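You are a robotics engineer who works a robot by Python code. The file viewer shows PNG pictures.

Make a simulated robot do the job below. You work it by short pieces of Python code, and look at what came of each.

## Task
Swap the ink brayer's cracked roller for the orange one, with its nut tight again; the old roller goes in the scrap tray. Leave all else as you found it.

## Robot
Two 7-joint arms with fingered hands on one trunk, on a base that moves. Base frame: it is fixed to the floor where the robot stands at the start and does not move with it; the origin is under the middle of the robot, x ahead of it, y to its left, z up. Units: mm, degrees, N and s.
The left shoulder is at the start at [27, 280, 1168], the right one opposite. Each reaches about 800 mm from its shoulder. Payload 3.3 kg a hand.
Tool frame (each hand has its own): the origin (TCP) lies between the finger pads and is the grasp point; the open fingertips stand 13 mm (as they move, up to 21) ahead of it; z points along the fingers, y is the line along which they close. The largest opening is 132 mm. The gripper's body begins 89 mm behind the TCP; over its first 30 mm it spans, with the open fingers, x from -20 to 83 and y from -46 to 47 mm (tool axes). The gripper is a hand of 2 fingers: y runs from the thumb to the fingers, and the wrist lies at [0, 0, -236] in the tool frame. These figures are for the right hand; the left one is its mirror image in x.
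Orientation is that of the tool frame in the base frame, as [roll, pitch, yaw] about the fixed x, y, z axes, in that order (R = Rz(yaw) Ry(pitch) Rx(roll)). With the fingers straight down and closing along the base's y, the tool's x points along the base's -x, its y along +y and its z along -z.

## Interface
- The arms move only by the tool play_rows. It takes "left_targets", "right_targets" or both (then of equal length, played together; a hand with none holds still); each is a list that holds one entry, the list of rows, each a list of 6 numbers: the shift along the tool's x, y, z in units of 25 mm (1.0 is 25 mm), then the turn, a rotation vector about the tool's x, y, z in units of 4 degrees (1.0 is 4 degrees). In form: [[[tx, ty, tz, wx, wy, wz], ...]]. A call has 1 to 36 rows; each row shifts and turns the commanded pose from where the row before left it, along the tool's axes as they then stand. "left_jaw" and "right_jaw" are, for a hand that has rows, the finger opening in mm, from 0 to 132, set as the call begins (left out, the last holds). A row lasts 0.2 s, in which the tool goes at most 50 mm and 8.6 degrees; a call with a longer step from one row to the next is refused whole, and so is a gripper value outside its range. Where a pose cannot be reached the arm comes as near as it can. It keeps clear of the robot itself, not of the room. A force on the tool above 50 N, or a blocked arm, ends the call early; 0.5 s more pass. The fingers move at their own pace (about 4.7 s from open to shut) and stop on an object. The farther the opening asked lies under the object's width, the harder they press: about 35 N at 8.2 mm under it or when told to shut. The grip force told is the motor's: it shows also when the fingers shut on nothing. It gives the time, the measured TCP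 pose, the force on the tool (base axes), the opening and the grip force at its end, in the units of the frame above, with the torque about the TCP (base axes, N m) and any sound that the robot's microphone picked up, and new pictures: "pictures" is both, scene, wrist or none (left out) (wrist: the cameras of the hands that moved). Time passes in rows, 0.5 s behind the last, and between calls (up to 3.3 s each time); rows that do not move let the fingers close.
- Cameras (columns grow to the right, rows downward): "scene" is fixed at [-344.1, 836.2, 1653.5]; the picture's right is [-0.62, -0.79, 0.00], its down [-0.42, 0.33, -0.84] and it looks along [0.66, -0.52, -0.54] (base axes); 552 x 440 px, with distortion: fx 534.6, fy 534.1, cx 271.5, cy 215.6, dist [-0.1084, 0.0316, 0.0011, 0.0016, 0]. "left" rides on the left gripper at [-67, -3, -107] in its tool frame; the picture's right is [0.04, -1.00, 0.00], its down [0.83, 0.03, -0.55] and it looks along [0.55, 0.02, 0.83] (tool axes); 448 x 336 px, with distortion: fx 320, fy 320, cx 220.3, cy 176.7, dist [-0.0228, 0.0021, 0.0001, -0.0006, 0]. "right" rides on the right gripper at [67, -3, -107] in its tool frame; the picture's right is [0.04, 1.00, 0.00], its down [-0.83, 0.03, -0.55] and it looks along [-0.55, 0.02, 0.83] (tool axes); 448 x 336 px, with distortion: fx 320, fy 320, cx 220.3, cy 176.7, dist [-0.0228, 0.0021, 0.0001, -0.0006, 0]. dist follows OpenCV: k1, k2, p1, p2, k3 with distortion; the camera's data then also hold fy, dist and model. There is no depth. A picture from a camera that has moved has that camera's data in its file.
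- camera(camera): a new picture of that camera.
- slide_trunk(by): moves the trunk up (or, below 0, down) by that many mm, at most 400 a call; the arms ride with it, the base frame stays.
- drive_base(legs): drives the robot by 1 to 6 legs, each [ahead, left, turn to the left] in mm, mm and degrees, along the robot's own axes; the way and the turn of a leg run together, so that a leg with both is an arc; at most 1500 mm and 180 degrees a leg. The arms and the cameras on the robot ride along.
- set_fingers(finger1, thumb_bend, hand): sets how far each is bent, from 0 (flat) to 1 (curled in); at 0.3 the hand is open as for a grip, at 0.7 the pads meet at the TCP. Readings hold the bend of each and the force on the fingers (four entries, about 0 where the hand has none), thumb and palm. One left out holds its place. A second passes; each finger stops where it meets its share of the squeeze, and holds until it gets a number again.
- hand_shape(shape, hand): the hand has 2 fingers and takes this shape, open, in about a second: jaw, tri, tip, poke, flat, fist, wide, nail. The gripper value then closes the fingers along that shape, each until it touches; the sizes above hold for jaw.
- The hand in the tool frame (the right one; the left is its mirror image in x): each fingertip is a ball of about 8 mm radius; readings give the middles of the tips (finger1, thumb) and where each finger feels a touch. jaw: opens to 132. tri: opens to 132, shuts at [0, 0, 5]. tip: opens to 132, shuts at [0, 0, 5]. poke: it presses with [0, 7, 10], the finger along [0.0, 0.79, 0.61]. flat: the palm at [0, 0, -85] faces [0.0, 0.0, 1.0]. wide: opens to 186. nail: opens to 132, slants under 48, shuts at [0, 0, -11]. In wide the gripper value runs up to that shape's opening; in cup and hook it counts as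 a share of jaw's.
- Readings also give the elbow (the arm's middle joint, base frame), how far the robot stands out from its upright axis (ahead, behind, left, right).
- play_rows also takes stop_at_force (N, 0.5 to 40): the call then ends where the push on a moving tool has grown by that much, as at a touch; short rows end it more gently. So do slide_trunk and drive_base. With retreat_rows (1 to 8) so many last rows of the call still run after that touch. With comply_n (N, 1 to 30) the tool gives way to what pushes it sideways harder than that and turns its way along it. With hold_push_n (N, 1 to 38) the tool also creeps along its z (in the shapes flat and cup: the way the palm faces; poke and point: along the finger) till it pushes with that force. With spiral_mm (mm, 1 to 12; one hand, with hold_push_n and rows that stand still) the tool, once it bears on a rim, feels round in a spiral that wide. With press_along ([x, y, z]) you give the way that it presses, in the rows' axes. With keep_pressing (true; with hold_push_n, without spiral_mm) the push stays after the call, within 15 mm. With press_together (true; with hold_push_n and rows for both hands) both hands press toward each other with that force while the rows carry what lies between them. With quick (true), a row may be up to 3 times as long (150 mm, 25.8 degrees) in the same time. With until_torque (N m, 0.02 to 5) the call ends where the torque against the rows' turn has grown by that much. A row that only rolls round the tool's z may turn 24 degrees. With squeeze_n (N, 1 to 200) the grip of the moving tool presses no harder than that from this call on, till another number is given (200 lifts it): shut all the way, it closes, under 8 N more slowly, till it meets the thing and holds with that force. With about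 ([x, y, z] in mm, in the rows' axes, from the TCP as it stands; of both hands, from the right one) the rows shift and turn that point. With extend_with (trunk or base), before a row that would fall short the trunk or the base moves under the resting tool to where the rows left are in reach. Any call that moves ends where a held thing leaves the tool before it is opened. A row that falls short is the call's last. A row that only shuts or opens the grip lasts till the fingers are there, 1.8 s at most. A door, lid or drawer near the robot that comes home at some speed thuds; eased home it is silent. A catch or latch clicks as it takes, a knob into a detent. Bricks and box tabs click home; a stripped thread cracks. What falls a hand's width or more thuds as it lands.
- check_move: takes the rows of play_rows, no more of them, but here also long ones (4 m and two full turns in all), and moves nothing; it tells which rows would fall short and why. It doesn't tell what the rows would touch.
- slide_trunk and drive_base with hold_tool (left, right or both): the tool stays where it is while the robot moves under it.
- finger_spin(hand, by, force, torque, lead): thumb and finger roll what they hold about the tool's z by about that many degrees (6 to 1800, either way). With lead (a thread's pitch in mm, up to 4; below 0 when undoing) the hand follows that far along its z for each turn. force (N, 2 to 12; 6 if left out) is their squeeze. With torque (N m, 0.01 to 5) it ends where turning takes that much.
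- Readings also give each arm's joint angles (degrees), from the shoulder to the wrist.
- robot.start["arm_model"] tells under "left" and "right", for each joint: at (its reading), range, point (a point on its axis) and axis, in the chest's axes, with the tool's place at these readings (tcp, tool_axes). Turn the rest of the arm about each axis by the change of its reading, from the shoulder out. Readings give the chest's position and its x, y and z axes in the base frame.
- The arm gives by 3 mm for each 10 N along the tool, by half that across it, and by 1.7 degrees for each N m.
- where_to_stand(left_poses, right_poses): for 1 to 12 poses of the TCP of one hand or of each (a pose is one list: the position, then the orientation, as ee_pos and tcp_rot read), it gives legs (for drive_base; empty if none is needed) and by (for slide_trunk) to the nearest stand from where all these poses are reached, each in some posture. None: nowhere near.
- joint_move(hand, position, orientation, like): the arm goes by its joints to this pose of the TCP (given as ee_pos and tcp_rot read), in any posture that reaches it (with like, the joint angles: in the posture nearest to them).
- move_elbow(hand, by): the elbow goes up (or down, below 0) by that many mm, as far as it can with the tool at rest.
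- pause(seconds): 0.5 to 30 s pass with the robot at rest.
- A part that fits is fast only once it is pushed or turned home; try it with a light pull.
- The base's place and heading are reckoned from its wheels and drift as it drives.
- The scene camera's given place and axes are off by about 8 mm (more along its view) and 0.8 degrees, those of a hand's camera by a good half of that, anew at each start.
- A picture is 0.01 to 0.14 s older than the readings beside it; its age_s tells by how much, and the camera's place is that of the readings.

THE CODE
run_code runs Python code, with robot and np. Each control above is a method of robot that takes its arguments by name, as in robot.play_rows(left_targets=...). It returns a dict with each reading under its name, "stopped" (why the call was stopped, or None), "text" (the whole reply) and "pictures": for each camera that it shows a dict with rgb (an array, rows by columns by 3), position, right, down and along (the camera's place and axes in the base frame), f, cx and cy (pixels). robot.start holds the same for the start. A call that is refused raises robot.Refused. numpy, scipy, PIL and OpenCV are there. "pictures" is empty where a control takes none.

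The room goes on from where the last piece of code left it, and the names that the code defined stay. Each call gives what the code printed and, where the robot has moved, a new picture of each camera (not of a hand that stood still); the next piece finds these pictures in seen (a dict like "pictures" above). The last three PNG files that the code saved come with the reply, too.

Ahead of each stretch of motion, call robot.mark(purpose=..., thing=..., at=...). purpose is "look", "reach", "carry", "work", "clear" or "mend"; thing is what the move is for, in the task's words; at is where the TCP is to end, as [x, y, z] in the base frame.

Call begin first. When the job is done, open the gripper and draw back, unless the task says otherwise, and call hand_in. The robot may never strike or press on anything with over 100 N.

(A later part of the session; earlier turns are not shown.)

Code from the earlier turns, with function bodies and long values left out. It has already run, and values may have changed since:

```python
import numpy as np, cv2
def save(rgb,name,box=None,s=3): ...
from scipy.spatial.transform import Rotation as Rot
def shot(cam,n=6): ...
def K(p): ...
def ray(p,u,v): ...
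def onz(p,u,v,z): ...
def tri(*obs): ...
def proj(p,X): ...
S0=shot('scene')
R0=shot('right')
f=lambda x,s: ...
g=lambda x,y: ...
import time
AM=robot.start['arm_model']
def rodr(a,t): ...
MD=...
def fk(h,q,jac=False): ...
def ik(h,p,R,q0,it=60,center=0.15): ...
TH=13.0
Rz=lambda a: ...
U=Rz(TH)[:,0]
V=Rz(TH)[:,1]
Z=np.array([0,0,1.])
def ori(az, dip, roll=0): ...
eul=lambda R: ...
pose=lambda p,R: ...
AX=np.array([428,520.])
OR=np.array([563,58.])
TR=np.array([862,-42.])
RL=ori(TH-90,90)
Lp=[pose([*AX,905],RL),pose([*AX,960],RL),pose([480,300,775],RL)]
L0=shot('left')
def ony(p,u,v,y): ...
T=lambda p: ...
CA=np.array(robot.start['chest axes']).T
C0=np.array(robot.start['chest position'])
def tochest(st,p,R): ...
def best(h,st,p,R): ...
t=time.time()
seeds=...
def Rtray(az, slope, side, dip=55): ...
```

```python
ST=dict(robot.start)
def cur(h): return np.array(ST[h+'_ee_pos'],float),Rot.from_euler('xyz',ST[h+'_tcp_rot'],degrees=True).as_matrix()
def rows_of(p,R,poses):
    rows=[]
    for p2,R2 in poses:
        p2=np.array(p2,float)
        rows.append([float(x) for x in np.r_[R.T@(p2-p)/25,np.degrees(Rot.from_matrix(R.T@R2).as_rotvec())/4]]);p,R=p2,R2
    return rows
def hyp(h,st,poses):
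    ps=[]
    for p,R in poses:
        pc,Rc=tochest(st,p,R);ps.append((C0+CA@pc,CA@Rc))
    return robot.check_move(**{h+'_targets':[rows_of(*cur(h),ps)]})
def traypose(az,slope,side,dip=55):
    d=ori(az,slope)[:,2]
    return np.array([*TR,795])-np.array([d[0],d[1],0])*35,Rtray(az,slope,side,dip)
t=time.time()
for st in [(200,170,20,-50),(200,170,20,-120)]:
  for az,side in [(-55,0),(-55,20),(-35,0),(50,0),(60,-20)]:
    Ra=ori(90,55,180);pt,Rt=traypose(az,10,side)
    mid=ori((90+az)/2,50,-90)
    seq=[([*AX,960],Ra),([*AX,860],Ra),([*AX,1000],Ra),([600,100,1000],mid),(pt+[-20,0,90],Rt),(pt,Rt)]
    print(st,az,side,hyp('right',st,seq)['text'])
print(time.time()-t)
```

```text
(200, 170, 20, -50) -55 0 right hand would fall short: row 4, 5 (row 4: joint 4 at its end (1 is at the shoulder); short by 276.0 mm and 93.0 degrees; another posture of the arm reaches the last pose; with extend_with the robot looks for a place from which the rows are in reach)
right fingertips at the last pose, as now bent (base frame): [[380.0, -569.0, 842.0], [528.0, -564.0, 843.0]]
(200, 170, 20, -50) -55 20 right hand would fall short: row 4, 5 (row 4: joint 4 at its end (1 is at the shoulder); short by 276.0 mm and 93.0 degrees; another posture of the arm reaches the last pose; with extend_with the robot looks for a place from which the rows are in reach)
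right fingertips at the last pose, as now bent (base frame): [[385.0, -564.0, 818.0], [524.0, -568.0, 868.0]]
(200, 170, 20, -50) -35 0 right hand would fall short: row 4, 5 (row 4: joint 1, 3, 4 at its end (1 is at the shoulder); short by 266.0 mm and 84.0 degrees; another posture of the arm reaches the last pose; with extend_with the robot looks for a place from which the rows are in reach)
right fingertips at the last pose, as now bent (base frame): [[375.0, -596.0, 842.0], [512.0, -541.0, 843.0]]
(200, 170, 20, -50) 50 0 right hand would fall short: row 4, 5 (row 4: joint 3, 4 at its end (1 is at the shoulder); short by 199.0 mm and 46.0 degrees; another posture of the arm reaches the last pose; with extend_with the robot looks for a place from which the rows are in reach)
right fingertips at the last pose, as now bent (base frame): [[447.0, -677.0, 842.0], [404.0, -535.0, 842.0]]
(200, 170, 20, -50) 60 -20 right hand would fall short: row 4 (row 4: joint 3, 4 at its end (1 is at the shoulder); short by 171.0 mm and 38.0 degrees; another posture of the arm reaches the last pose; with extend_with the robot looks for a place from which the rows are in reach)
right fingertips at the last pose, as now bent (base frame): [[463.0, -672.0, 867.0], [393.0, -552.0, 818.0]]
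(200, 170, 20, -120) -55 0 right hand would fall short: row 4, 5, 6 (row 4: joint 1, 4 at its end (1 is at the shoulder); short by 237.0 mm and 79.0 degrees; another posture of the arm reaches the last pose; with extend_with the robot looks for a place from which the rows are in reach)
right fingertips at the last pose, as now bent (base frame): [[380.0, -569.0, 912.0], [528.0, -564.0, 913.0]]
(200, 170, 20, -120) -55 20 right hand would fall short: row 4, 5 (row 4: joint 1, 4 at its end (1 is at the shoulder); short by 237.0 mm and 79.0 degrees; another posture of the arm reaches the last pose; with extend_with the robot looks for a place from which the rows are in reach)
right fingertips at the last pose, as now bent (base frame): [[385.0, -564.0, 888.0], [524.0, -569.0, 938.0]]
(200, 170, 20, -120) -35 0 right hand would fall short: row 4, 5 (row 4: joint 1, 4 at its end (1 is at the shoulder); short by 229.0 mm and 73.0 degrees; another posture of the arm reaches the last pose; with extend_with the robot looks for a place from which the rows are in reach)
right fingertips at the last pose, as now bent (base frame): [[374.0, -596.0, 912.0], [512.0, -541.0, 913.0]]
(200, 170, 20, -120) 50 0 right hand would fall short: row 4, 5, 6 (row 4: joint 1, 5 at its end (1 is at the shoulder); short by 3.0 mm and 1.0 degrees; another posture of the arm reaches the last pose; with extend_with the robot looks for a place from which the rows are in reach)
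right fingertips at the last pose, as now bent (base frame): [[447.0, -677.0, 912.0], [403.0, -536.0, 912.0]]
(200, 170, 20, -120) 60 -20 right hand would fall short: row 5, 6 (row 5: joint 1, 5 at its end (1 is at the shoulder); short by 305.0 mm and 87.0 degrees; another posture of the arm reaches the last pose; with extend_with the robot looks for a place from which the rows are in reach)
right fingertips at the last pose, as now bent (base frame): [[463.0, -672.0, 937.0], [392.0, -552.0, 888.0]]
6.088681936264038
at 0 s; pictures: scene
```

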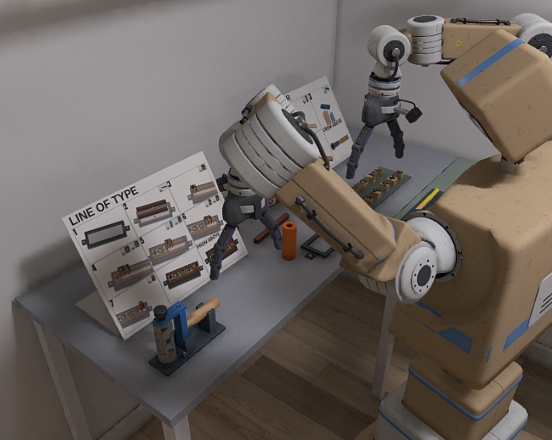

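```python
def slerp(Ra,Rb,t): return Ra@Rot.from_rotvec(Rot.from_matrix(Ra.T@Rb).as_rotvec()*t).as_matrix()
t=time.time()
for st in [(200,170,20,-50),(215,150,20,0),(215,150,20,-100),(210,150,28,-50)]:
  for az,side in [(-55,0),(-50,20),(-30,0),(50,0),(60,-20)]:
    Ra=ori(90,55,180);pt,Rt=traypose(az,10,side)
    mid=slerp(Ra,Rt,.6)
    seq=[([*AX,960],Ra),([*AX,860],Ra),([*AX,1000],Ra),([600,130,970],mid),(pt+[-20,0,80],Rt),(pt,Rt)]
    print(st,az,side,hyp('right',st,seq)['text'].split('\n')[0][:150])
print(time.time()-t)
```

```text
(200, 170, 20, -50) -55 0 every row is in reach
(200, 170, 20, -50) -50 20 every row is in reach
(200, 170, 20, -50) -30 0 every row is in reach
(200, 170, 20, -50) 50 0 right hand would fall short: row 4, 5 (row 4: joint 3, 4 at its end (1 is at the shoulder); short by 95.0 mm and 20.0 degrees; another posture of the 
(200, 170, 20, -50) 60 -20 right hand would fall short: row 4, 5 (row 4: joint 4 at its end (1 is at the shoulder); short by 87.0 mm and 21.0 degrees; another posture of the arm
(215, 150, 20, 0) -55 0 right hand would fall short: row 1, 2, 3 (row 1: the arm would meet the robot's body; short by 82.0 mm and 22.0 degrees; another posture of the arm re
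(215, 150, 20, 0) -50 20 right hand would fall short: row 1, 2, 3 (row 1: the arm would meet the robot's body; short by 82.0 mm and 22.0 degrees; another posture of the arm re
(215, 150, 20, 0) -30 0 right hand would fall short: row 1, 2, 3 (row 1: the arm would meet the robot's body; short by 82.0 mm and 22.0 degrees; another posture of the arm re
(215, 150, 20, 0) 50 0 right hand would fall short: row 1, 2, 3, 4, 5 (row 1: the arm would meet the robot's body; short by 82.0 mm and 22.0 degrees; another posture of the 
(215, 150, 20, 0) 60 -20 right hand would fall short: row 1, 2, 3, 4, 5, 6 (row 1: the arm would meet the robot's body; short by 82.0 mm and 22.0 degrees; another posture of t
(215, 150, 20, -100) -55 0 right hand would fall short: row 2, 5 (row 2: the arm would meet the robot's body; short by 55.0 mm and 0.0 degrees; another posture of the arm reache
(215, 150, 20, -100) -50 20 right hand would fall short: row 2 (row 2: the arm would meet the robot's body; short by 55.0 mm and 0.0 degrees; another posture of the arm reaches t
(215, 150, 20, -100) -30 0 right hand would fall short: row 2 (row 2: the arm would meet the robot's body; short by 55.0 mm and 0.0 degrees; another posture of the arm reaches t
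(215, 150, 20, -100) 50 0 right hand would fall short: row 2, 4, 5 (row 2: the arm would meet the robot's body; short by 55.0 mm and 0.0 degrees; another posture of the arm rea
(215, 150, 20, -100) 60 -20 right hand would fall short: row 2, 4, 5 (row 2: the arm would meet the robot's body; short by 55.0 mm and 0.0 degrees; another posture of the arm rea
(210, 150, 28, -50) -55 0 right hand would fall short: row 5, 6 (row 5: joint 3, 5 at its end (1 is at the shoulder); short by 111.0 mm and 13.0 degrees; another posture of the
(210, 150, 28, -50) -50 20 right hand would fall short: row 4, 5, 6 (row 4: joint 1, 3, 4 at its end (1 is at the shoulder); short by 31.0 mm and 3.0 degrees; another posture of
(210, 150, 28, -50) -30 0 right hand would fall short: row 5, 6 (row 5: joint 3, 5 at its end (1 is at the shoulder); short by 112.0 mm and 15.0 degrees; another posture of the
(210, 150, 28, -50) 50 0 right hand would fall short: row 4, 5, 6 (row 4: joint 1, 3, 4 at its end (1 is at the shoulder); short by 166.0 mm and 35.0 degrees; another posture 
(210, 150, 28, -50) 60 -20 right hand would fall short: row 4, 5, 6 (row 4: joint 1, 4 at its end (1 is at the shoulder); short by 144.0 mm and 35.0 degrees; another posture of 
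11.04849648475647
at 0 s; pictures: scene
```

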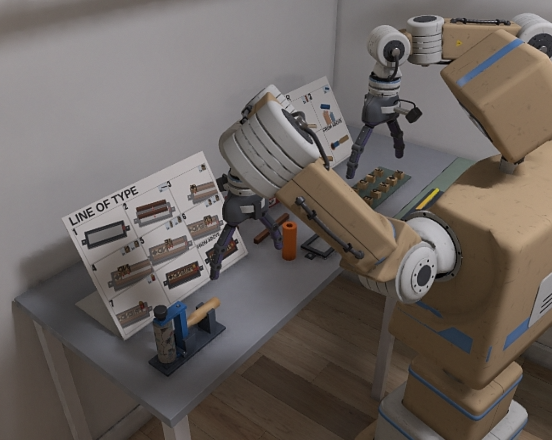

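```python
t=time.time()
RLn=ori(TH+90,90)   # left: camera on the +v side
print(RLn.round(2))
UV=lambda u,v,z:u*U+v*V+z*Z
for st in [(200,170,20,-50),(200,170,20,0),(210,190,17,0),(210,190,17,-50),(195,190,20,-30),(215,180,15,-50),(215,170,20,0)]:
    Ra=ori(90,55,180);pt,Rt=traypose(-50,10,10)
    mid=slerp(Ra,Rt,.6);Ro=ori(120,55,180)
    seq=[([*AX,960],Ra),([*AX,860],Ra),([*AX,1000],Ra),([600,130,970],mid),(pt+[-20,0,80],Rt),(pt,Rt),(pt+[-40,0,120],Rt),([*OR,920],Ro),([*OR,840],Ro),([*OR,950],Ro),([*AX,1000],Ra),([*AX,860],Ra)]
    print(st,hyp('right',st,seq)['text'].split('\n')[0][:150])
    seq=[([*AX,960],RLn),([*AX,900],RLn),(UV(440,440,900),RLn),(UV(440,440,775),RLn),(UV(440,440,930),RLn),([*AX,940],RLn),(UV(500,620,980),RLn)]
    print('   ',hyp('left',st,seq)['text'].split('\n')[0][:150])
    q=[-11.7,138.8,31.6,121.5,-68.2,43.8,-119.6]
    for p,R in seq[:4]:
        q,e,m,_=ik('left',*tochest(st,p,R),q);print('      ',round(e),q.round())
print(time.time()-t)
```

```text
[[-0.22  0.97 -0.  ]
 [ 0.97  0.22  0.  ]
 [ 0.   -0.   -1.  ]]
(200, 170, 20, -50) right hand would fall short: row 10 (row 10: joint 5 at its end (1 is at the shoulder); short by 18.0 mm and 0.0 degrees; another posture of the arm r
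    left hand would fall short: row 1, 2, 3, 4, 5, 6, 7 (row 1: joint 2, 5 at its end (1 is at the shoulder); short by 141.0 mm and 57.0 degrees; another 
       198 [ -38.  147.   38.   98.  -31.   49. -172.]
       203 [ -48.  147.   44.   99.  -41.   37. -172.]
       107 [ -51.  147.   64.  122.  -61.   24. -172.]
       142 [ -66.  147.   54.  120.  -54.    3. -172.]
(200, 170, 20, 0) every row is in reach
    left hand would fall short: row 1, 2, 3, 4, 5, 6, 7 (row 1: joint 2, 5 at its end (1 is at the shoulder); short by 141.0 mm and 54.0 degrees; another 
       202 [ -46.  147.   43.   99.  -39.   39. -172.]
       211 [ -57.  147.   48.  100.  -45.   27. -172.]
       113 [ -61.  147.   63.  122.  -62.   14. -172.]
       176 [ -66.  147.   43.  117.  -42.   -2. -172.]
(210, 190, 17, 0) every row is in reach
    left hand would fall short: row 1, 2, 3, 4, 5, 6, 7 (row 1: joint 2, 5 at its end (1 is at the shoulder); short by 129.0 mm and 49.0 degrees; another 
       174 [ -49.  147.   54.  104.  -51.   34. -172.]
       181 [ -60.  147.   57.  105.  -55.   22. -172.]
       78 [ -65.  147.   71.  129.  -69.   11. -172.]
       158 [ -66.  147.   47.  123.  -47.   -7. -172.]
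(210, 190, 17, -50) right hand would fall short: row 10 (row 10: joint 5 at its end (1 is at the shoulder); short by 23.0 mm and 0.0 degrees; another posture of the arm r
    left hand would fall short: row 1, 2, 3, 4, 5, 6, 7 (row 1: joint 2, 5 at its end (1 is at the shoulder); short by 128.0 mm and 52.0 degrees; another 
       173 [ -39.  147.   48.  102.  -43.   45. -172.]
       175 [ -51.  147.   55.  104.  -52.   31. -172.]
       70 [ -55.  147.   72.  129.  -68.   21. -172.]
       117 [ -66.  147.   57.  126.  -58.   -1. -172.]
(195, 190, 20, -30) right hand would fall short: row 8 (row 8: joint 3, 5 at its end (1 is at the shoulder); short by 33.0 mm and 11.0 degrees; another posture of the arm
    left hand would fall short: row 1, 2, 3, 4, 5, 6, 7 (row 1: joint 2, 5 at its end (1 is at the shoulder); short by 159.0 mm and 59.0 degrees; another 
       207 [ -42.  147.   44.   98.  -38.   44. -172.]
       214 [ -53.  147.   50.   99.  -46.   32. -172.]
       114 [ -58.  147.   68.  121.  -65.   19. -172.]
       164 [ -66.  147.   52.  118.  -51.    0. -172.]
(215, 180, 15, -50) every row is in reach
    left hand would fall short: row 1, 2, 3, 4, 5, 6, 7 (row 1: joint 2, 5 at its end (1 is at the shoulder); short by 103.0 mm and 45.0 degrees; another 
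       153 [ -38.  147.   48.  105.  -46.   43. -172.]
       152 [ -51.  147.   55.  107.  -54.   30. -172.]
       49 [ -53.  147.   71.  133.  -67.   21. -172.]
       96 [ -66.  147.   56.  129.  -58.   -3. -172.]
(215, 170, 20, 0) every row is in reach
    left hand would fall short: row 1, 2, 3, 4, 5, 6, 7 (row 1: joint 2, 5 at its end (1 is at the shoulder); short by 130.0 mm and 50.0 degrees; another 
       189 [ -47.  147.   47.  102.  -44.   37. -172.]
       197 [ -58.  147.   51.  103.  -49.   25. -172.]
       97 [ -62.  147.   66.  126.  -65.   12. -172.]
       167 [ -66.  147.   44.  120.  -44.   -5. -172.]
10.145263910293579
at 0 s; pictures: scene
```

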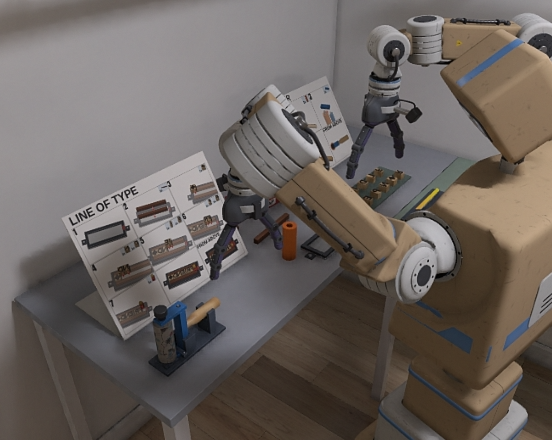

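```python
RLn=ori(TH-90,90)
for st in [(200,170,20,0),(210,190,17,0),(210,180,15,0),(215,180,15,-50)]:
    seq=[([*AX,960],RLn),([*AX,900],RLn),(UV(440,440,900),RLn),(UV(440,440,775),RLn),(UV(440,440,930),RLn),([*AX,940],RLn),(UV(500,620,980),RLn)]
    print(st,hyp('left',st,seq)['text'].split('\n')[0][:150])
    q=[-11.7,138.8,31.6,121.5,-68.2,43.8,-119.6]
    for p,R in seq[:4]:
        q,e,m,_=ik('left',*tochest(st,p,R),q);print('      ',round(e),q.round())
    seq=[([*AX,960],Ra),([*AX,860],Ra),([*AX,1000],Ra),([600,130,970],mid),(pt+[-20,0,80],Rt),(pt,Rt),(pt+[-40,0,120],Rt),([*OR,920],Ro),([*OR,840],Ro),([*OR,950],Ro),([*AX,1000],Ra),([*AX,860],Ra)]
    print(st,hyp('right',st,seq)['text'].split('\n')[0][:150])
```

```text
(200, 170, 20, 0) left hand would fall short: row 1, 2, 3, 4, 5, 6, 7 (row 1: joint 2, 5 at its end (1 is at the shoulder); short by 143.0 mm and 35.0 degrees; another 
       134 [-64. 147.  76.  97. -78.  22. -24.]
       145 [-66. 147.  72.  99. -72.  15. -22.]
       54 [-66. 147.  73. 123. -72.  11. -11.]
       137 [-66. 147.  52. 118. -52.  -6. -15.]
(200, 170, 20, 0) every row is in reach
(210, 190, 17, 0) left hand would fall short: row 1, 2, 3, 4, 5, 6, 7 (row 1: joint 2, 5 at its end (1 is at the shoulder); short by 129.0 mm and 33.0 degrees; another 
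       118 [-63. 147.  78. 103. -78.  22. -17.]
       131 [-66. 147.  73. 105. -72.  14. -15.]
       50 [-66. 147.  74. 129. -72.  10.  -2.]
       135 [-66. 147.  52. 124. -53.  -9.  -7.]
(210, 190, 17, 0) every row is in reach
(210, 180, 15, 0) left hand would fall short: row 1, 2, 3, 4, 5, 6, 7 (row 1: joint 2, 5 at its end (1 is at the shoulder); short by 105.0 mm and 31.0 degrees; another 
       95 [-62. 147.  77. 105. -77.  22. -17.]
       107 [-66. 147.  72. 106. -73.  14. -15.]
       30 [-64. 147.  71. 132. -70.  10.  -1.]
       117 [-66. 147.  49. 125. -52. -10.  -7.]
(210, 180, 15, 0) right hand would fall short: row 1 (row 1: the arm would meet the robot's body; short by 63.0 mm and 18.0 degrees; another posture of the arm reaches 
(215, 180, 15, -50) left hand would fall short: row 1, 2, 3, 4, 5, 6, 7 (row 1: joint 2, 5 at its end (1 is at the shoulder); short by 102.0 mm and 32.0 degrees; another 
       90 [-54. 147.  77. 104. -78.  31. -18.]
       92 [-64. 147.  77. 107. -77.  21. -15.]
       22 [-55. 147.  73. 133. -69.  21.  -0.]
       72 [-66. 147.  58. 129. -60.  -4.  -4.]
(215, 180, 15, -50) every row is in reach
at 0 s; pictures: scene
```

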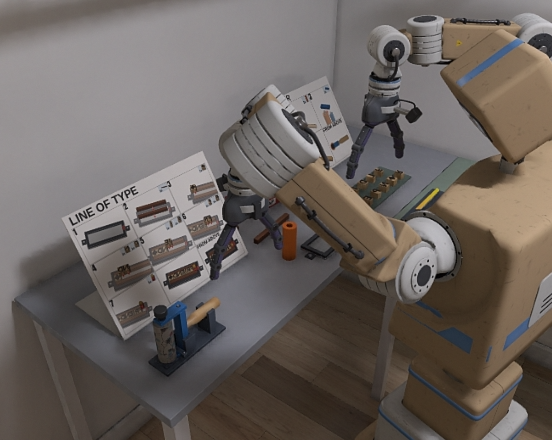

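```python
sd=[[120,20,-130,80,-20,50,-60],[40,20,-20,70,-20,-80,0],[40,0,20,70,20,-80,60],[70,40,-70,80,-70,0,0],[0,120,40,110,-60,20,0]]
for st in [(200,170,20,0),(210,190,17,0),(215,190,15,-50)]:
  print(st)
  for p,R in [([*AX,990],RLn),([*AX,890],RLn),(UV(440,440,775),RLn),(UV(530,490,775),RLn),(UV(480,620,980),RLn)]:
    pc,Rc=tochest(st,p,R);print('  ',pc.round())
    seenq=[]
    for s in sd:
        q,e,m,pts=ik('left',pc,Rc,s,80)
        if e<3 and not any(np.abs(q-x).max()<10 for x in seenq): seenq.append(q);print('       ',round(m),q.round(),pts[3].round())
```

```text
(200, 170, 20, 0)
   [ 392.  109. -163.]
        24 [ 132.    4. -122.   93.  -60.   38.  -22.] [245. 274. 185.]
   [ 396.  110. -263.]
        24 [ 116.    5. -121.   93.  -60.   22.  -22.] [286. 277. 117.]
   [ 322.  170. -380.]
        24 [  98.   17. -121.  112.  -60.   -6.  -18.] [301. 341.  26.]
   [ 424.  186. -377.]
        23 [  96.   15. -121.   84.  -61.    7.  -40.] [304. 331.  19.]
   [ 414.  325. -172.]
        13 [ 133.   34. -132.   95.  -71.   31.  -55.] [216. 422. 160.]
        3 [134. -20. 133.  98.  58.  36.  -3.] [232. 200. 184.]
        0 [-46. 147.  46.  96. -68.  32. -54.] [214. 419. 165.]
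(210, 190, 17, 0)
   [ 371.  114. -164.]
        25 [ 133.    7. -120.  100.  -59.   36.  -15.] [240. 287. 191.]
   [ 374.  114. -264.]
        25 [ 117.    7. -120.  101.  -59.   20.  -14.] [283. 287. 123.]
   [ 297.  170. -381.]
        23 [  98.   17. -122.  118.  -61.   -9.  -10.] [302. 341.  26.]
   [ 398.  191. -378.]
        23 [  97.   18. -121.   93.  -61.    3.  -33.] [301. 347.  22.]
   [ 381.  330. -173.]
        13 [ 136.   39. -131.  106.  -71.   29.  -48.] [196. 445. 162.]
        2 [139. -21. 135. 108.  53.  34.  -8.] [215. 193. 199.]
        4 [-41. 143.  43. 107. -66.  30. -46.] [192. 438. 173.]
(215, 190, 15, -50)
   [ 360.  128. -114.]
        24 [ 141.    9. -120.  101.  -60.   44.  -15.] [211. 300. 220.]
   [ 363.  128. -214.]
        25 [ 126.   10. -120.  106.  -59.   26.  -11.] [260. 304. 162.]
   [ 284.  181. -332.]
        16 [ 108.   19. -122.  128.  -60.   -3.   -2.] [290. 352.  76.]
   [ 384.  206. -328.]
        23 [ 106.   22. -122.  103.  -61.    7.  -26.] [288. 366.  66.]
   [ 362.  344. -123.]
        9 [ 146.   40. -134.  107.  -75.   36.  -49.] [164. 448. 188.]
        4 [147. -19. 133. 109.  54.  42.  -8.] [187. 201. 227.]
        4 [-30. 143.  39. 107. -69.  38. -48.] [158. 439. 201.]
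at 0 s; pictures: none, as the robot has not moved
```

```python
for z in (60,120,180,230):
    print(z,[onz(L0,f(x,3),f(y,3),z).round()[:2].tolist() for x,y in [(1000,20),(1000,35),(880,32),(820,55),(785,110),(765,300),(1305,90),(790,490)]])
print([T(onz(R0,f(x,3),f(y,3),0)).tolist() for x,y in [(1047,55),(1047,18),(1075,12)]])
print([T(onz(R0,f(x,3),f(y,3),0)).tolist() for x,y in [(360,125),(345,90),(320,97)]])
print([T(onz(S0,f(x,2.5),f(y,2.5),0)).tolist() for x,y in [(930,990),(945,1000)]])
save(R0['rgb'],'a.png',(330,0,448,80),8)
im=S0['rgb'].copy()
save(im,'b.png',(130,380,230,440),8)
for z in (700,660): print([T(onz(S0,f(x,2.5),f(y,2.5),z)).tolist() for x,y in [(403,1055),(430,1070),(467,1040)]])
```

```text
60 [[252.0, 17.0], [238.0, 15.0], [245.0, 140.0], [226.0, 201.0], [173.0, 236.0], [-40.0, 254.0], [175.0, -323.0], [-307.0, 215.0]]
120 [[259.0, 35.0], [245.0, 33.0], [252.0, 152.0], [233.0, 210.0], [183.0, 243.0], [-17.0, 260.0], [186.0, -286.0], [-270.0, 223.0]]
180 [[265.0, 54.0], [252.0, 52.0], [259.0, 164.0], [241.0, 218.0], [194.0, 250.0], [5.0, 265.0], [196.0, -249.0], [-234.0, 231.0]]
230 [[270.0, 69.0], [258.0, 68.0], [264.0, 174.0], [248.0, 226.0], [203.0, 255.0], [23.0, 270.0], [205.0, -218.0], [-203.0, 237.0]]
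[[457.0, 430.0], [416.0, 429.0], [415.0, 461.0]]
[[382.0, -417.0], [340.0, -421.0], [342.0, -455.0]]
[[383.0, -371.0], [355.0, -368.0]]
[[466.0, 500.0], [438.0, 496.0], [436.0, 455.0]]
[[492.0, 484.0], [463.0, 479.0], [460.0, 437.0]]
at 0 s; pictures: a.png, b.png
```

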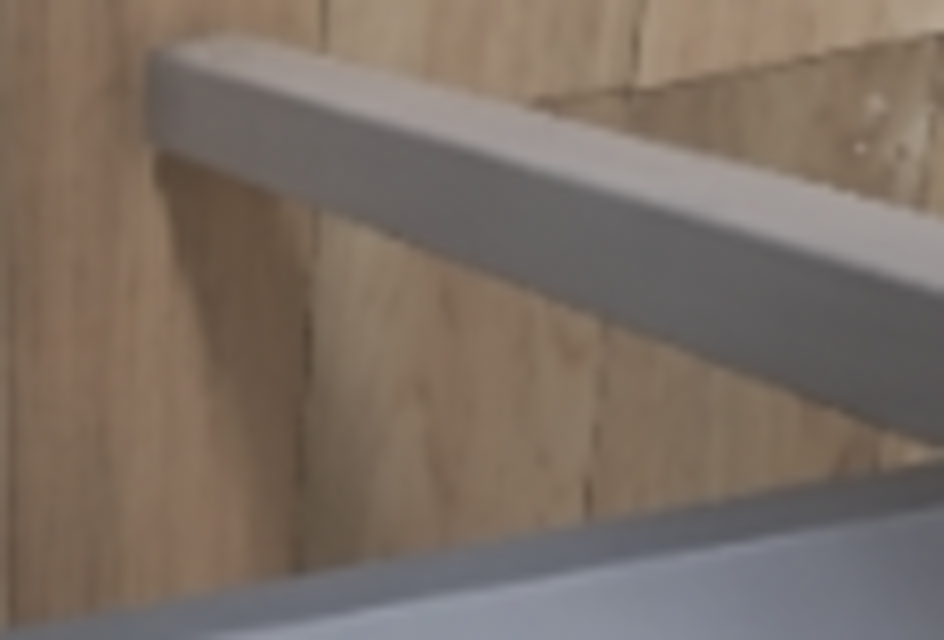

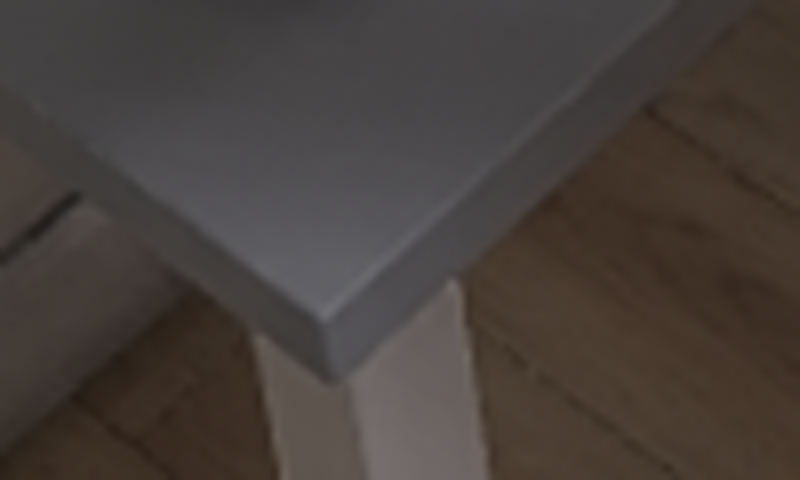

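```python
st=(195,165,20,0)
print(hyp('right',st,seq)['text'])
th=np.radians(TH+st[2]-0.1);d=(st[0]*U+st[1]*V)[:2]-[0,-1.6]
leg=Rz(-np.degrees(th)/2-0.1)[:2,:2]@d*(th/2)/np.sin(th/2);print(leg,d)
lp=UV(416,429,0)[:2]
for t in np.linspace(.3,1,8):
    a=th*t;pos=Rz(np.degrees(a)/2)[:2,:2]@leg*t*np.sin(a/2)/(a/2)
    print(round(t,1),(Rz(-np.degrees(a))[:2,:2]@(lp-pos)).round())
```

```text
every row is in reach
right fingertips at the last pose, as now bent (base frame): [[343.0, 156.0, 859.0], [467.0, 76.0, 859.0]]
[208.14613886 156.28100519] [152.88523867 206.23651629]
0.3 [326. 410.]
0.4 [328. 375.]
0.5 [327. 341.]
0.6 [325. 307.]
0.7 [321. 272.]
0.8 [315. 239.]
0.9 [307. 205.]
1.0 [297. 172.]
at 0 s; pictures: scene
```

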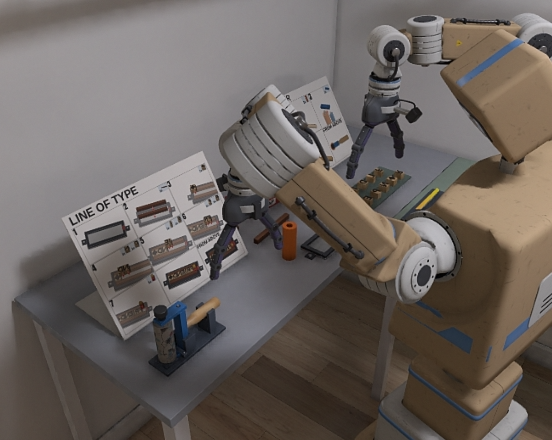

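```python
def upd(r):
    ST.update({k:v for k,v in r.items() if k!='pictures'});return r
robot.mark(purpose='reach',thing="ink brayer's nut",at=[210,676,1061])
r=upd(robot.drive_base(legs=[[208.,156.,32.9]]));print(r['text'])
S1=shot('scene');R1=shot('right')
save(R1['rgb'],'a.png');save(S1['rgb'],'b.png',None,2.5)
```

```text
t: 2.7
left_ee_pos: [221.7, 680.4, 1062.0]
left_tcp_rot: [-179.9, -0.1, -147.4]
left_force: [-0.1, 0.2, 0.0]
left_moment: [-0.03, -0.05, -0.05]
left_grip_width: 132.1
left_grip_force: 0.0
left_shape: jaw
left_bend: [0.3, 0.3]
left_finger forces: [0.1, 0.0, 0.1, 0.0, 0.0, 0.1]
left_fingertips: [[-0.3, 74.3, 5.2], [-0.3, -74.6, 4.4]]
left_joint angles: [-11.7, 138.8, 31.6, 121.5, -68.3, 43.9, -119.7]
left_elbow: [2.2, 656.6, 1381.8]
right_ee_pos: [368.1, 405.1, 1174.1]
right_tcp_rot: [-179.8, -0.1, -147.4]
right_force: [0.0, 0.6, -0.9]
right_moment: [-0.02, 0.02, -0.01]
right_grip_width: 131.8
right_grip_force: 0.2
right_shape: jaw
right_bend: [0.3, 0.3]
right_finger forces: [0.0, 0.1, 0.1, 0.1, 0.0, 0.0]
right_fingertips: [[0.0, 73.9, 4.9], [-0.1, -74.0, 4.5]]
right_joint angles: [167.2, -19.1, -131.9, 74.5, 8.2, 81.5, 148.9]
right_elbow: [345.6, 133.3, 1424.7]
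trunk travel left (down, up): [-449.0, 312.0]
robot x, y, heading: [161.9, 215.9, 32.7]
stands out: [394.0, 306.0, 538.0, 344.0]
chest position: [168.6, 218.4, 1166.5]
chest axes: [[0.8422, 0.5379, -0.0358], [-0.5383, 0.8427, -0.0018], [0.0292, 0.0208, 0.9994]]
at 3 s; pictures: scene, right, left, a.png, b.png
```

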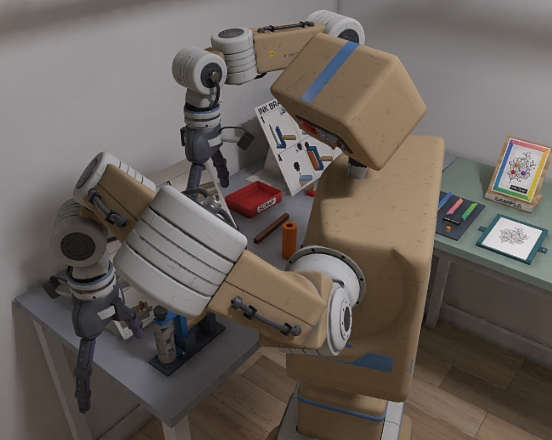

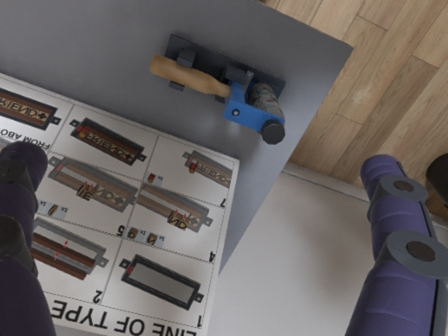

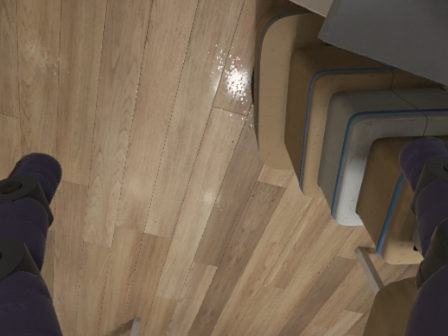

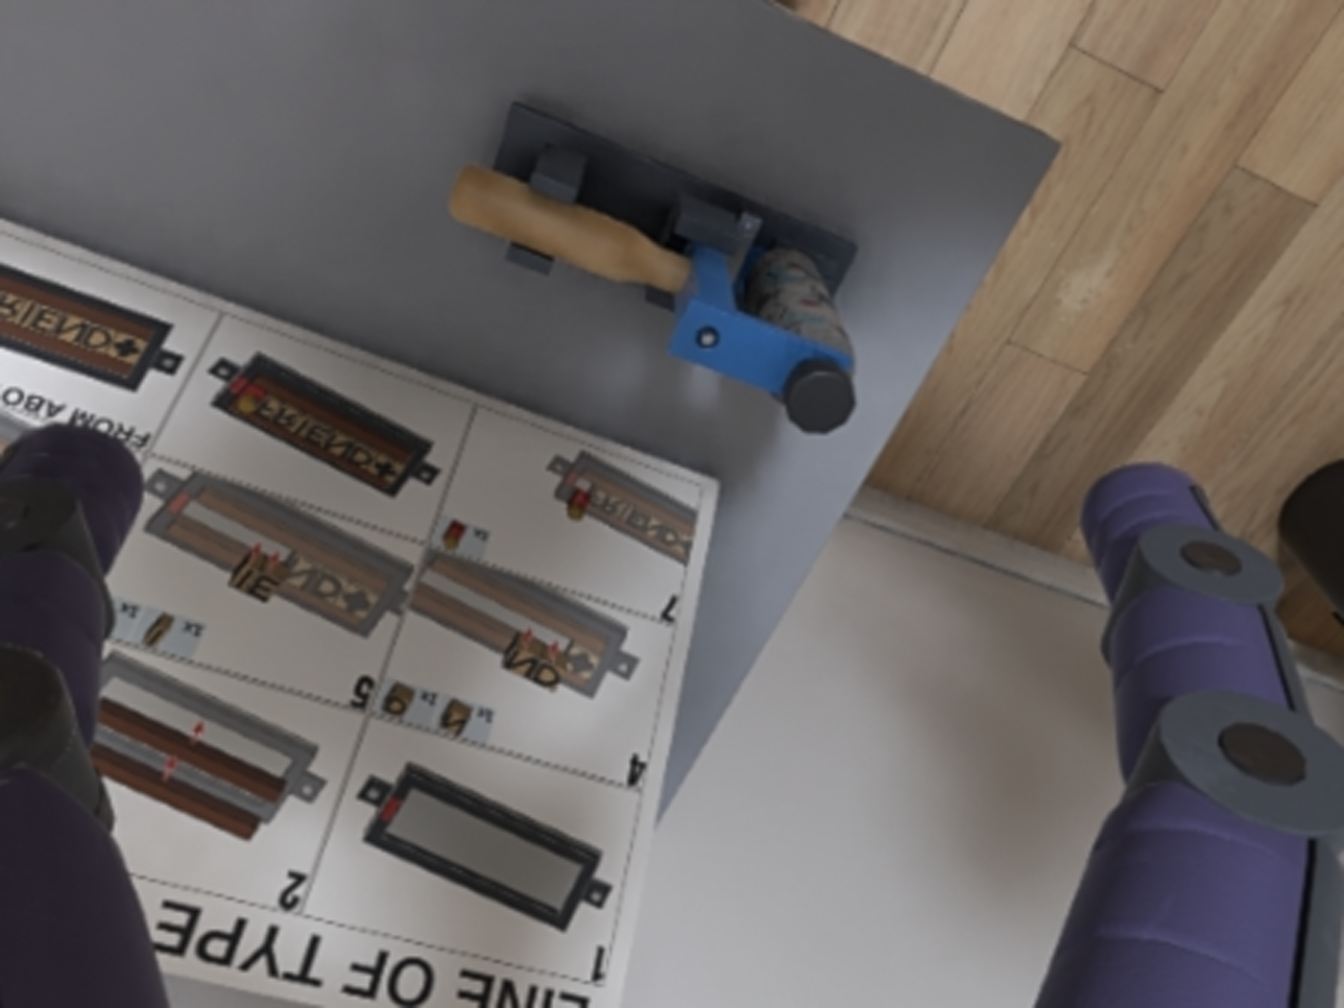

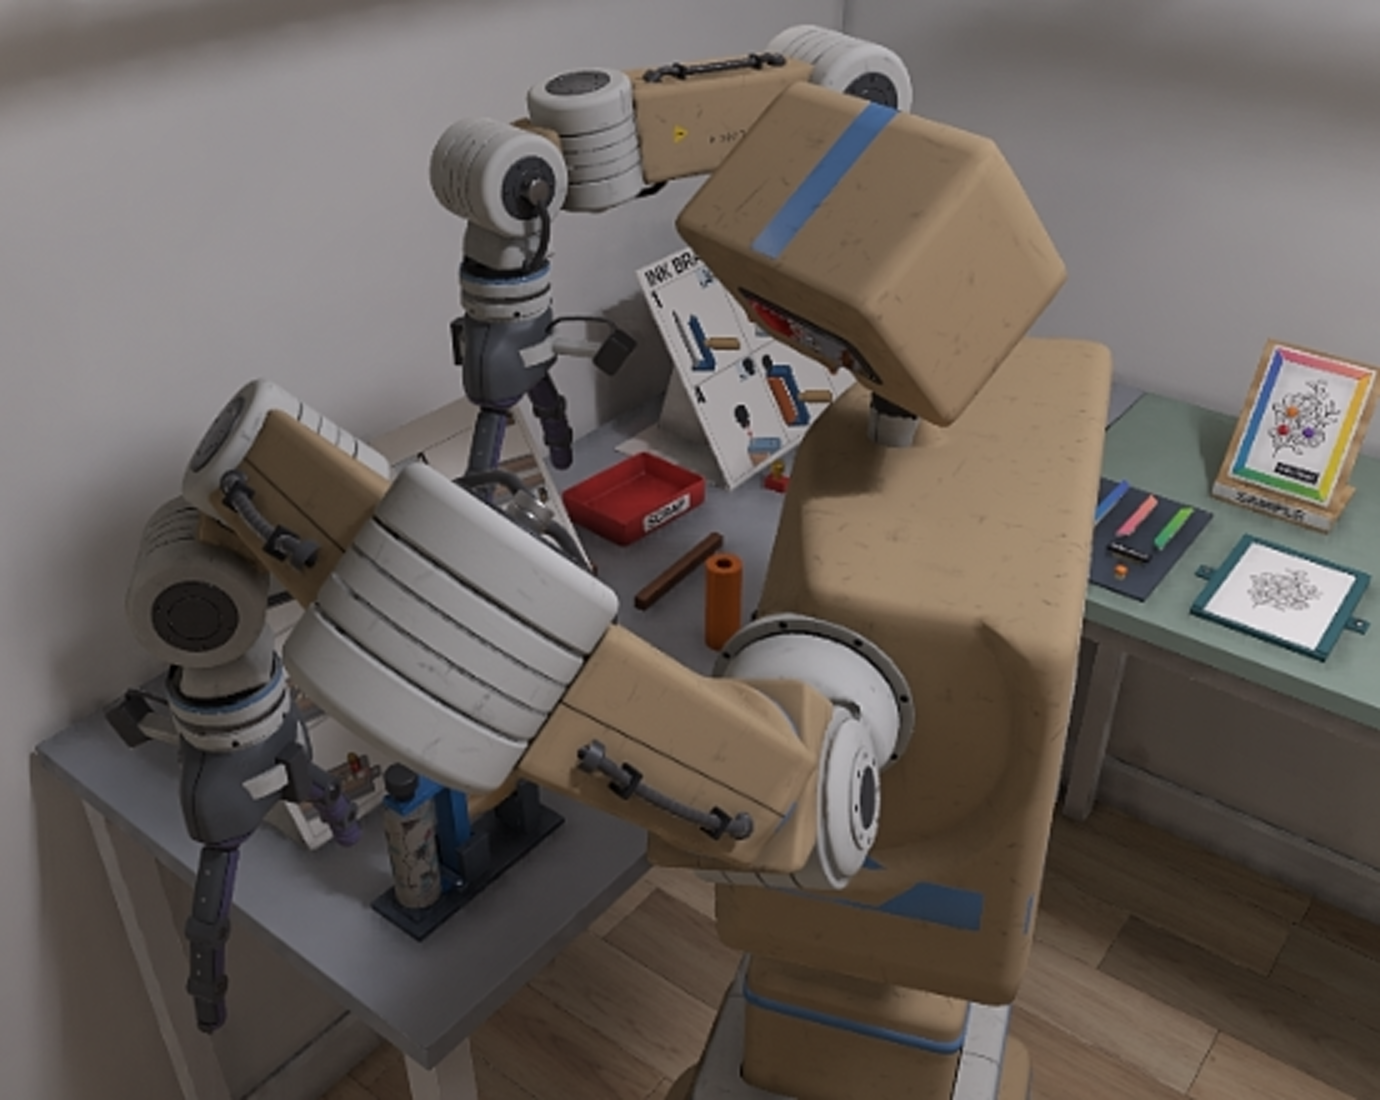

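```python
save(R1['rgb'],'a.png',(205,65,305,155),10)
save(S1['rgb'],'b.png',(215,95,345,225),8)
h3=lambda x,y:(f(x,3),f(y,3))
print('nut',tri((S0,*g(203,192)),(R1,*h3(821,400))))
print('pin',tri((S0,*g(381,158)),(R1,*h3(707,337))))
print('a1',tri((S0,*g(385,108)),(R1,*h3(670,352))))
print('c2',tri((S0,*g(283,855)),(R1,*h3(857,246))))
print('c3',tri((S0,*g(860,375)),(R1,*h3(514,104))),tri((R0,*h3(1197,364)),(R1,*h3(514,104))))
print('tc',tri((S0,f(428,2.5),f(1050,2.5)),(R1,*h3(1060,146))))
print('sheet',tri((S0,f(308,2.5),f(850,2.5)),(R1,*h3(719,484))))
for a,b in [((705,478),(395,830)),((622,523),(610,815)),((562,493),(620,908)),((645,452),(430,922))]:
    x,e=tri((S1,f(a[0],2.5),f(a[1],2.5)),(R0,*h3(*b)));print('tray',x,e,T(x))
```

```text
nut (array([419.5, 520.1, 921.1]), [1.8, 1.8])
pin (array([433.1, 473.2, 894.4]), [2.6, 2.6])
a1 (array([447.9, 464.2, 893.2]), [2.2, 2.2])
c2 (array([382.9, 540.9, 771.4]), [2.0, 2.0])
c3 (array([429.6, 358.4, 766.3]), [5.3, 5.3]) (array([418.5, 355.6, 787.1]), [3.2, 3.2])
tc (array([284.1, 591.4, 768.7]), [0.8, 0.8])
sheet (array([545.5, 570.8, 763.1]), [0.3, 0.3])
tray [ 846.  -139.2  769.7] [2.9, 2.9] [ 793. -326.]
tray [793.7  34.4 791.6] [2.8, 2.8] [ 781. -145.]
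tray [912.3  44.2 785.8] [5.5, 5.5] [ 899. -162.]
tray [ 953.7 -119.2  774.1] [7.2, 7.2] [ 902. -331.]
at 3 s; pictures: a.png, b.png
```

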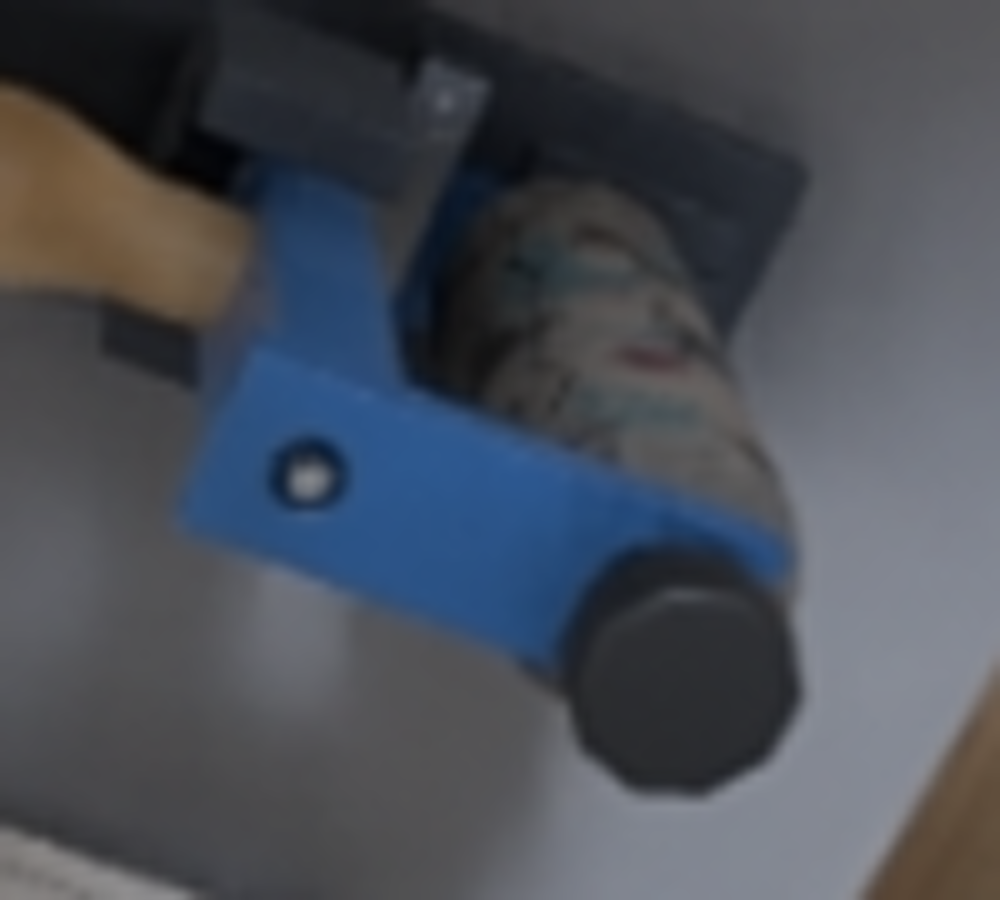

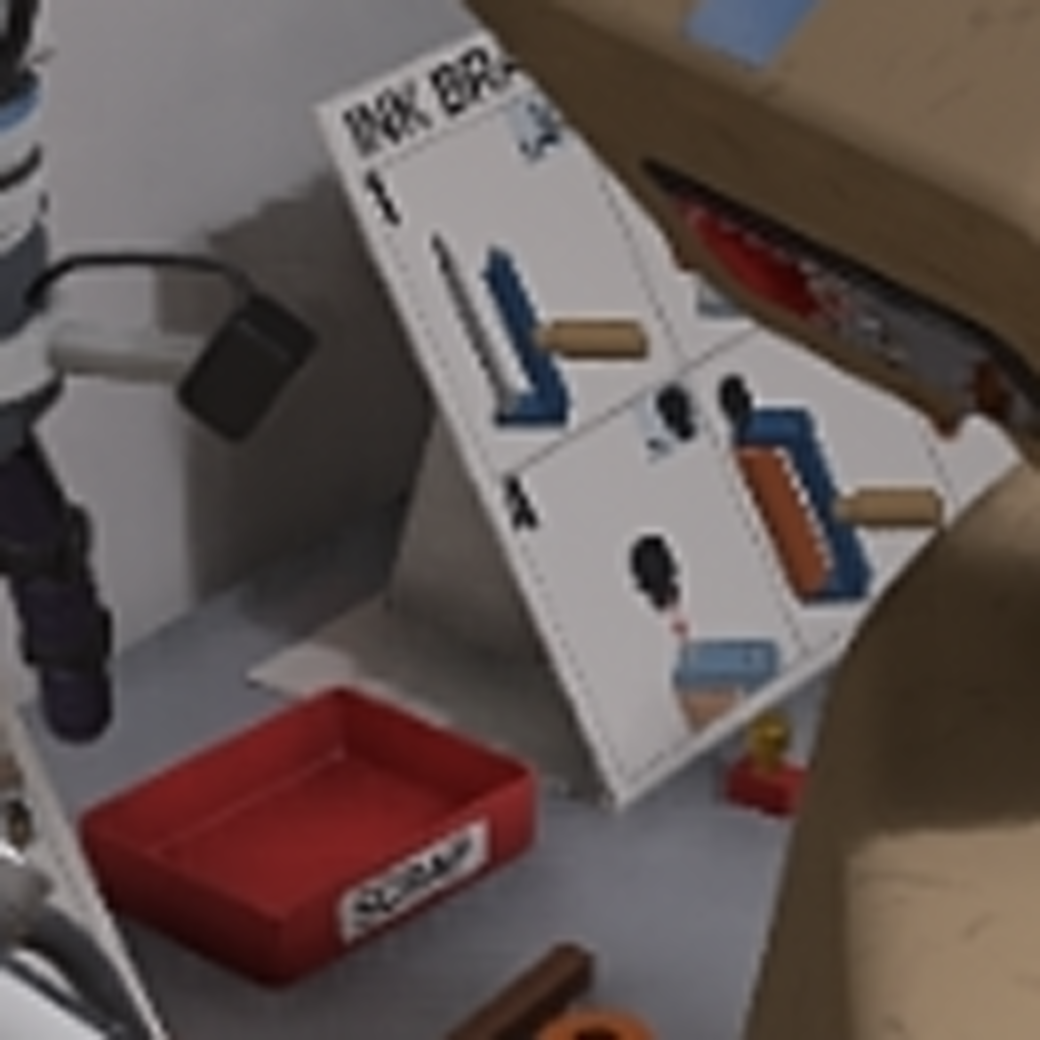

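```python
from scipy.interpolate import PchipInterpolator
from scipy.ndimage import gaussian_filter1d
def plan(h,wps,vmax=35,wmax=7,blend=0,n=None,start=None):
    p0,R0_=start or cur(h);ps=[p0]+[np.array(w[0],float) for w in wps];Rs=[R0_]+[w[1] for w in wps]
    DP=[];DQ=[]
    for i in range(len(wps)):
        ang=np.degrees(Rot.from_matrix(Rs[i].T@Rs[i+1]).magnitude())
        m=max(2,int(max(np.linalg.norm(ps[i+1]-ps[i]),ang*vmax/wmax)))
        for t in np.arange(m)/m:
            DP.append(ps[i]+(ps[i+1]-ps[i])*t);DQ.append(Rot.from_matrix(slerp(Rs[i],Rs[i+1],t)).as_quat())
    DP.append(ps[-1]);DQ.append(Rot.from_matrix(Rs[-1]).as_quat());DP=np.array(DP);DQ=np.array(DQ)
    for i in range(1,len(DQ)):
        if DQ[i]@DQ[i-1]<0:DQ[i]*=-1
    D=np.c_[DP,DQ]
    if blend:
        k=int(4*blend)+1;D=gaussian_filter1d(np.r_[[D[0]]*k,D,[D[-1]]*k],blend,axis=0,mode='nearest')
    rr=Rot.from_quat(D[:,3:])
    ds=np.maximum(np.linalg.norm(np.diff(D[:,:3],axis=0),axis=1)/vmax,np.degrees((rr[:-1].inv()*rr[1:]).magnitude())/wmax)+1e-12
    s=np.r_[0,np.cumsum(ds)]
    if n is None:n=int(np.ceil(s[-1]+2))
    w=np.minimum(1,np.minimum(np.arange(1,n+1),np.arange(n,0,-1))/3);tt=np.cumsum(w)/w.sum()*s[-1]
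    O=np.stack([np.interp(tt,s,D[:,j]) for j in range(7)],1)
    return rows_of(p0,R0_,[(o[:3],Rot.from_quat(o[3:]).as_matrix()) for o in O])
def brief(r,hs=('left','right')):
    print('t',r.get('t'),'stopped:',r['stopped'])
    for h in hs: print(' ',h,r[h+'_ee_pos'],r[h+'_tcp_rot'],'F',r[h+'_force'],'M',r[h+'_moment'],'w',r[h+'_grip_width'],'gf',r[h+'_grip_force'],r[h+'_finger forces'],'q',r[h+'_joint angles'])
    for l in r['text'].split('\n'):
        k=l.split(':')[0]
        if k not in robot.start: print('   >',l)
def play(h,rows,jaw=None,**kw):
    a={h+'_targets':[rows]}
    if jaw is not None:a[h+'_jaw']=jaw
    r=upd(robot.play_rows(**a,**kw));brief(r,(h,));return r
def chk(h,rows): print(robot.check_move(**{h+'_targets':[rows]})['text'])
ZR=[0.]*6
AX=np.array([420,520.])
Ra=ori(92,55,180)
rw=plan('right',[([428,330,935],Ra)]);print(len(rw));chk('right',rw)
def toc(p,R):
    Cc=np.array(ST['chest axes']).T;return Cc.T@(np.array(p,float)-ST['chest position']),Cc.T@R
def fromc(p): return np.array(ST['chest axes']).T@p+ST['chest position']
q1,e,m,_=ik('left',*toc([*AX,990],RLn),[132,4,-122,93,-60,38,-22]);print(q1.round(),e)
q0=np.array(ST['left_joint angles'])
for t in np.linspace(0,1,9):
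    p,R,pts=fk('left',q0+(q1-q0)*t);w=fromc(p);print(T(w),w[2].round(),R[:,2].round(2),'elbow',T(fromc(pts[3])),fromc(pts[3])[2].round())
```

```text
12
every row is in reach
right fingertips at the last pose, as now bent (base frame): [[354.0, 330.0, 931.0], [502.0, 335.0, 931.0]]
[ 133.    7. -121.   98.  -60.   37.  -20.] 2.1457920056692358e-13
[367. 610.] 1063.0 [ 0.04  0.   -1.  ] elbow [149. 638.] 1384.0
[354. 648.] 1062.0 [ 0.18 -0.26 -0.95] elbow [ 69. 676.] 1329.0
[367. 643.] 1037.0 [ 0.26 -0.52 -0.81] elbow [ 39. 706.] 1248.0
[409. 596.] 1016.0 [ 0.23 -0.74 -0.64] elbow [ 67. 726.] 1172.0
[457. 517.] 1012.0 [ 0.08 -0.85 -0.52] elbow [139. 733.] 1129.0
[485. 428.] 1016.0 [-0.13 -0.84 -0.53] elbow [230. 718.] 1137.0
[490. 363.] 1007.0 [-0.26 -0.67 -0.69] elbow [308. 678.] 1190.0
[496. 354.] 985.0 [-0.21 -0.38 -0.9 ] elbow [350. 614.] 1269.0
[526. 412.] 990.0 [ 0.04  0.   -1.  ] elbow [350. 530.] 1346.0
at 3 s; pictures: scene
```

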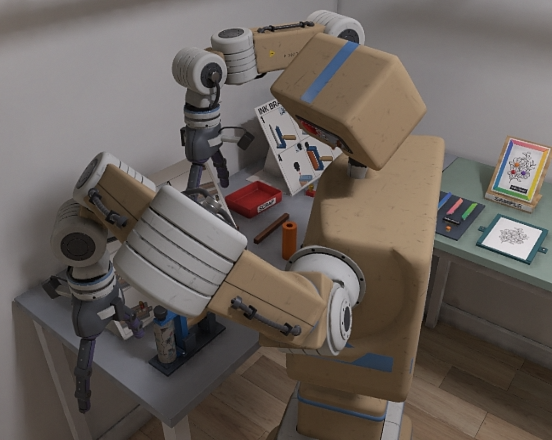

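```python
robot.mark(purpose='reach',thing='cracked roller',at=[428,330,935])
r=upd(robot.hand_shape(shape='tip',hand='left'))
r=upd(robot.play_rows(right_targets=[rw],right_jaw=70,left_targets=[[ZR]*len(rw)],left_jaw=50));brief(r)
if r['stopped'] is None:
    robot.mark(purpose='reach',thing='nut',at=[420,520,985])
    pz=pose([*AX,985],RLn)
    r=upd(robot.joint_move(hand='left',position=pz[:3],orientation=pz[3:],like=[float(x) for x in q1]));brief(r)
L2=shot('left');R2=shot('right')
save(L2['rgb'],'a.png');save(R2['rgb'][::-1,::-1],'b.png')
print(r['left_fingertips'],r['right_fingertips'])
```

```text
t 7.2 stopped: None
  left [221.0, 679.0, 1063.5] [-179.9, -0.1, -147.4] F [-0.1, 0.9, -0.2] M [0.02, -0.04, 0.03] w 49.4 gf 0.0 [0.1, 0.0, 0.0, 0.1, 0.0, 0.1] q [-11.1, 138.7, 31.5, 121.6, -68.6, 44.3, -119.9]
  right [428.3, 331.0, 935.3] [-179.9, 34.9, -88.0] F [1.0, -0.7, -0.3] M [-0.02, -0.01, -0.02] w 70.0 gf 0.1 [0.1, 0.0, 0.1, 0.0, 0.0, 0.0] q [132.2, 11.7, -128.5, 144.3, -24.8, -26.6, 57.2]
   > left joints allow a turn about the tool's z of: [50.0, -290.0]
   > right joints allow a turn about the tool's z of: [110.0, -230.0]
Traceback (most recent call last):
  File "code17", line 8, in <module>
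    r=upd(robot.joint_move(hand='left',position=pz[:3],orientation=pz[3:],like=[float(x) for x in q1]));brief(r)
          ~~~~~~~~~~~~~~~~^^^^^^^^^^^^^^^^^^^^^^^^^^^^^^^^^^^^^^^^^^^^^^^^^^^^^^^^^^^^^^^^^^^^^^^^^^^^
Refused: it found no way there; nothing moved
at 7 s; pictures: scene, right, left
```

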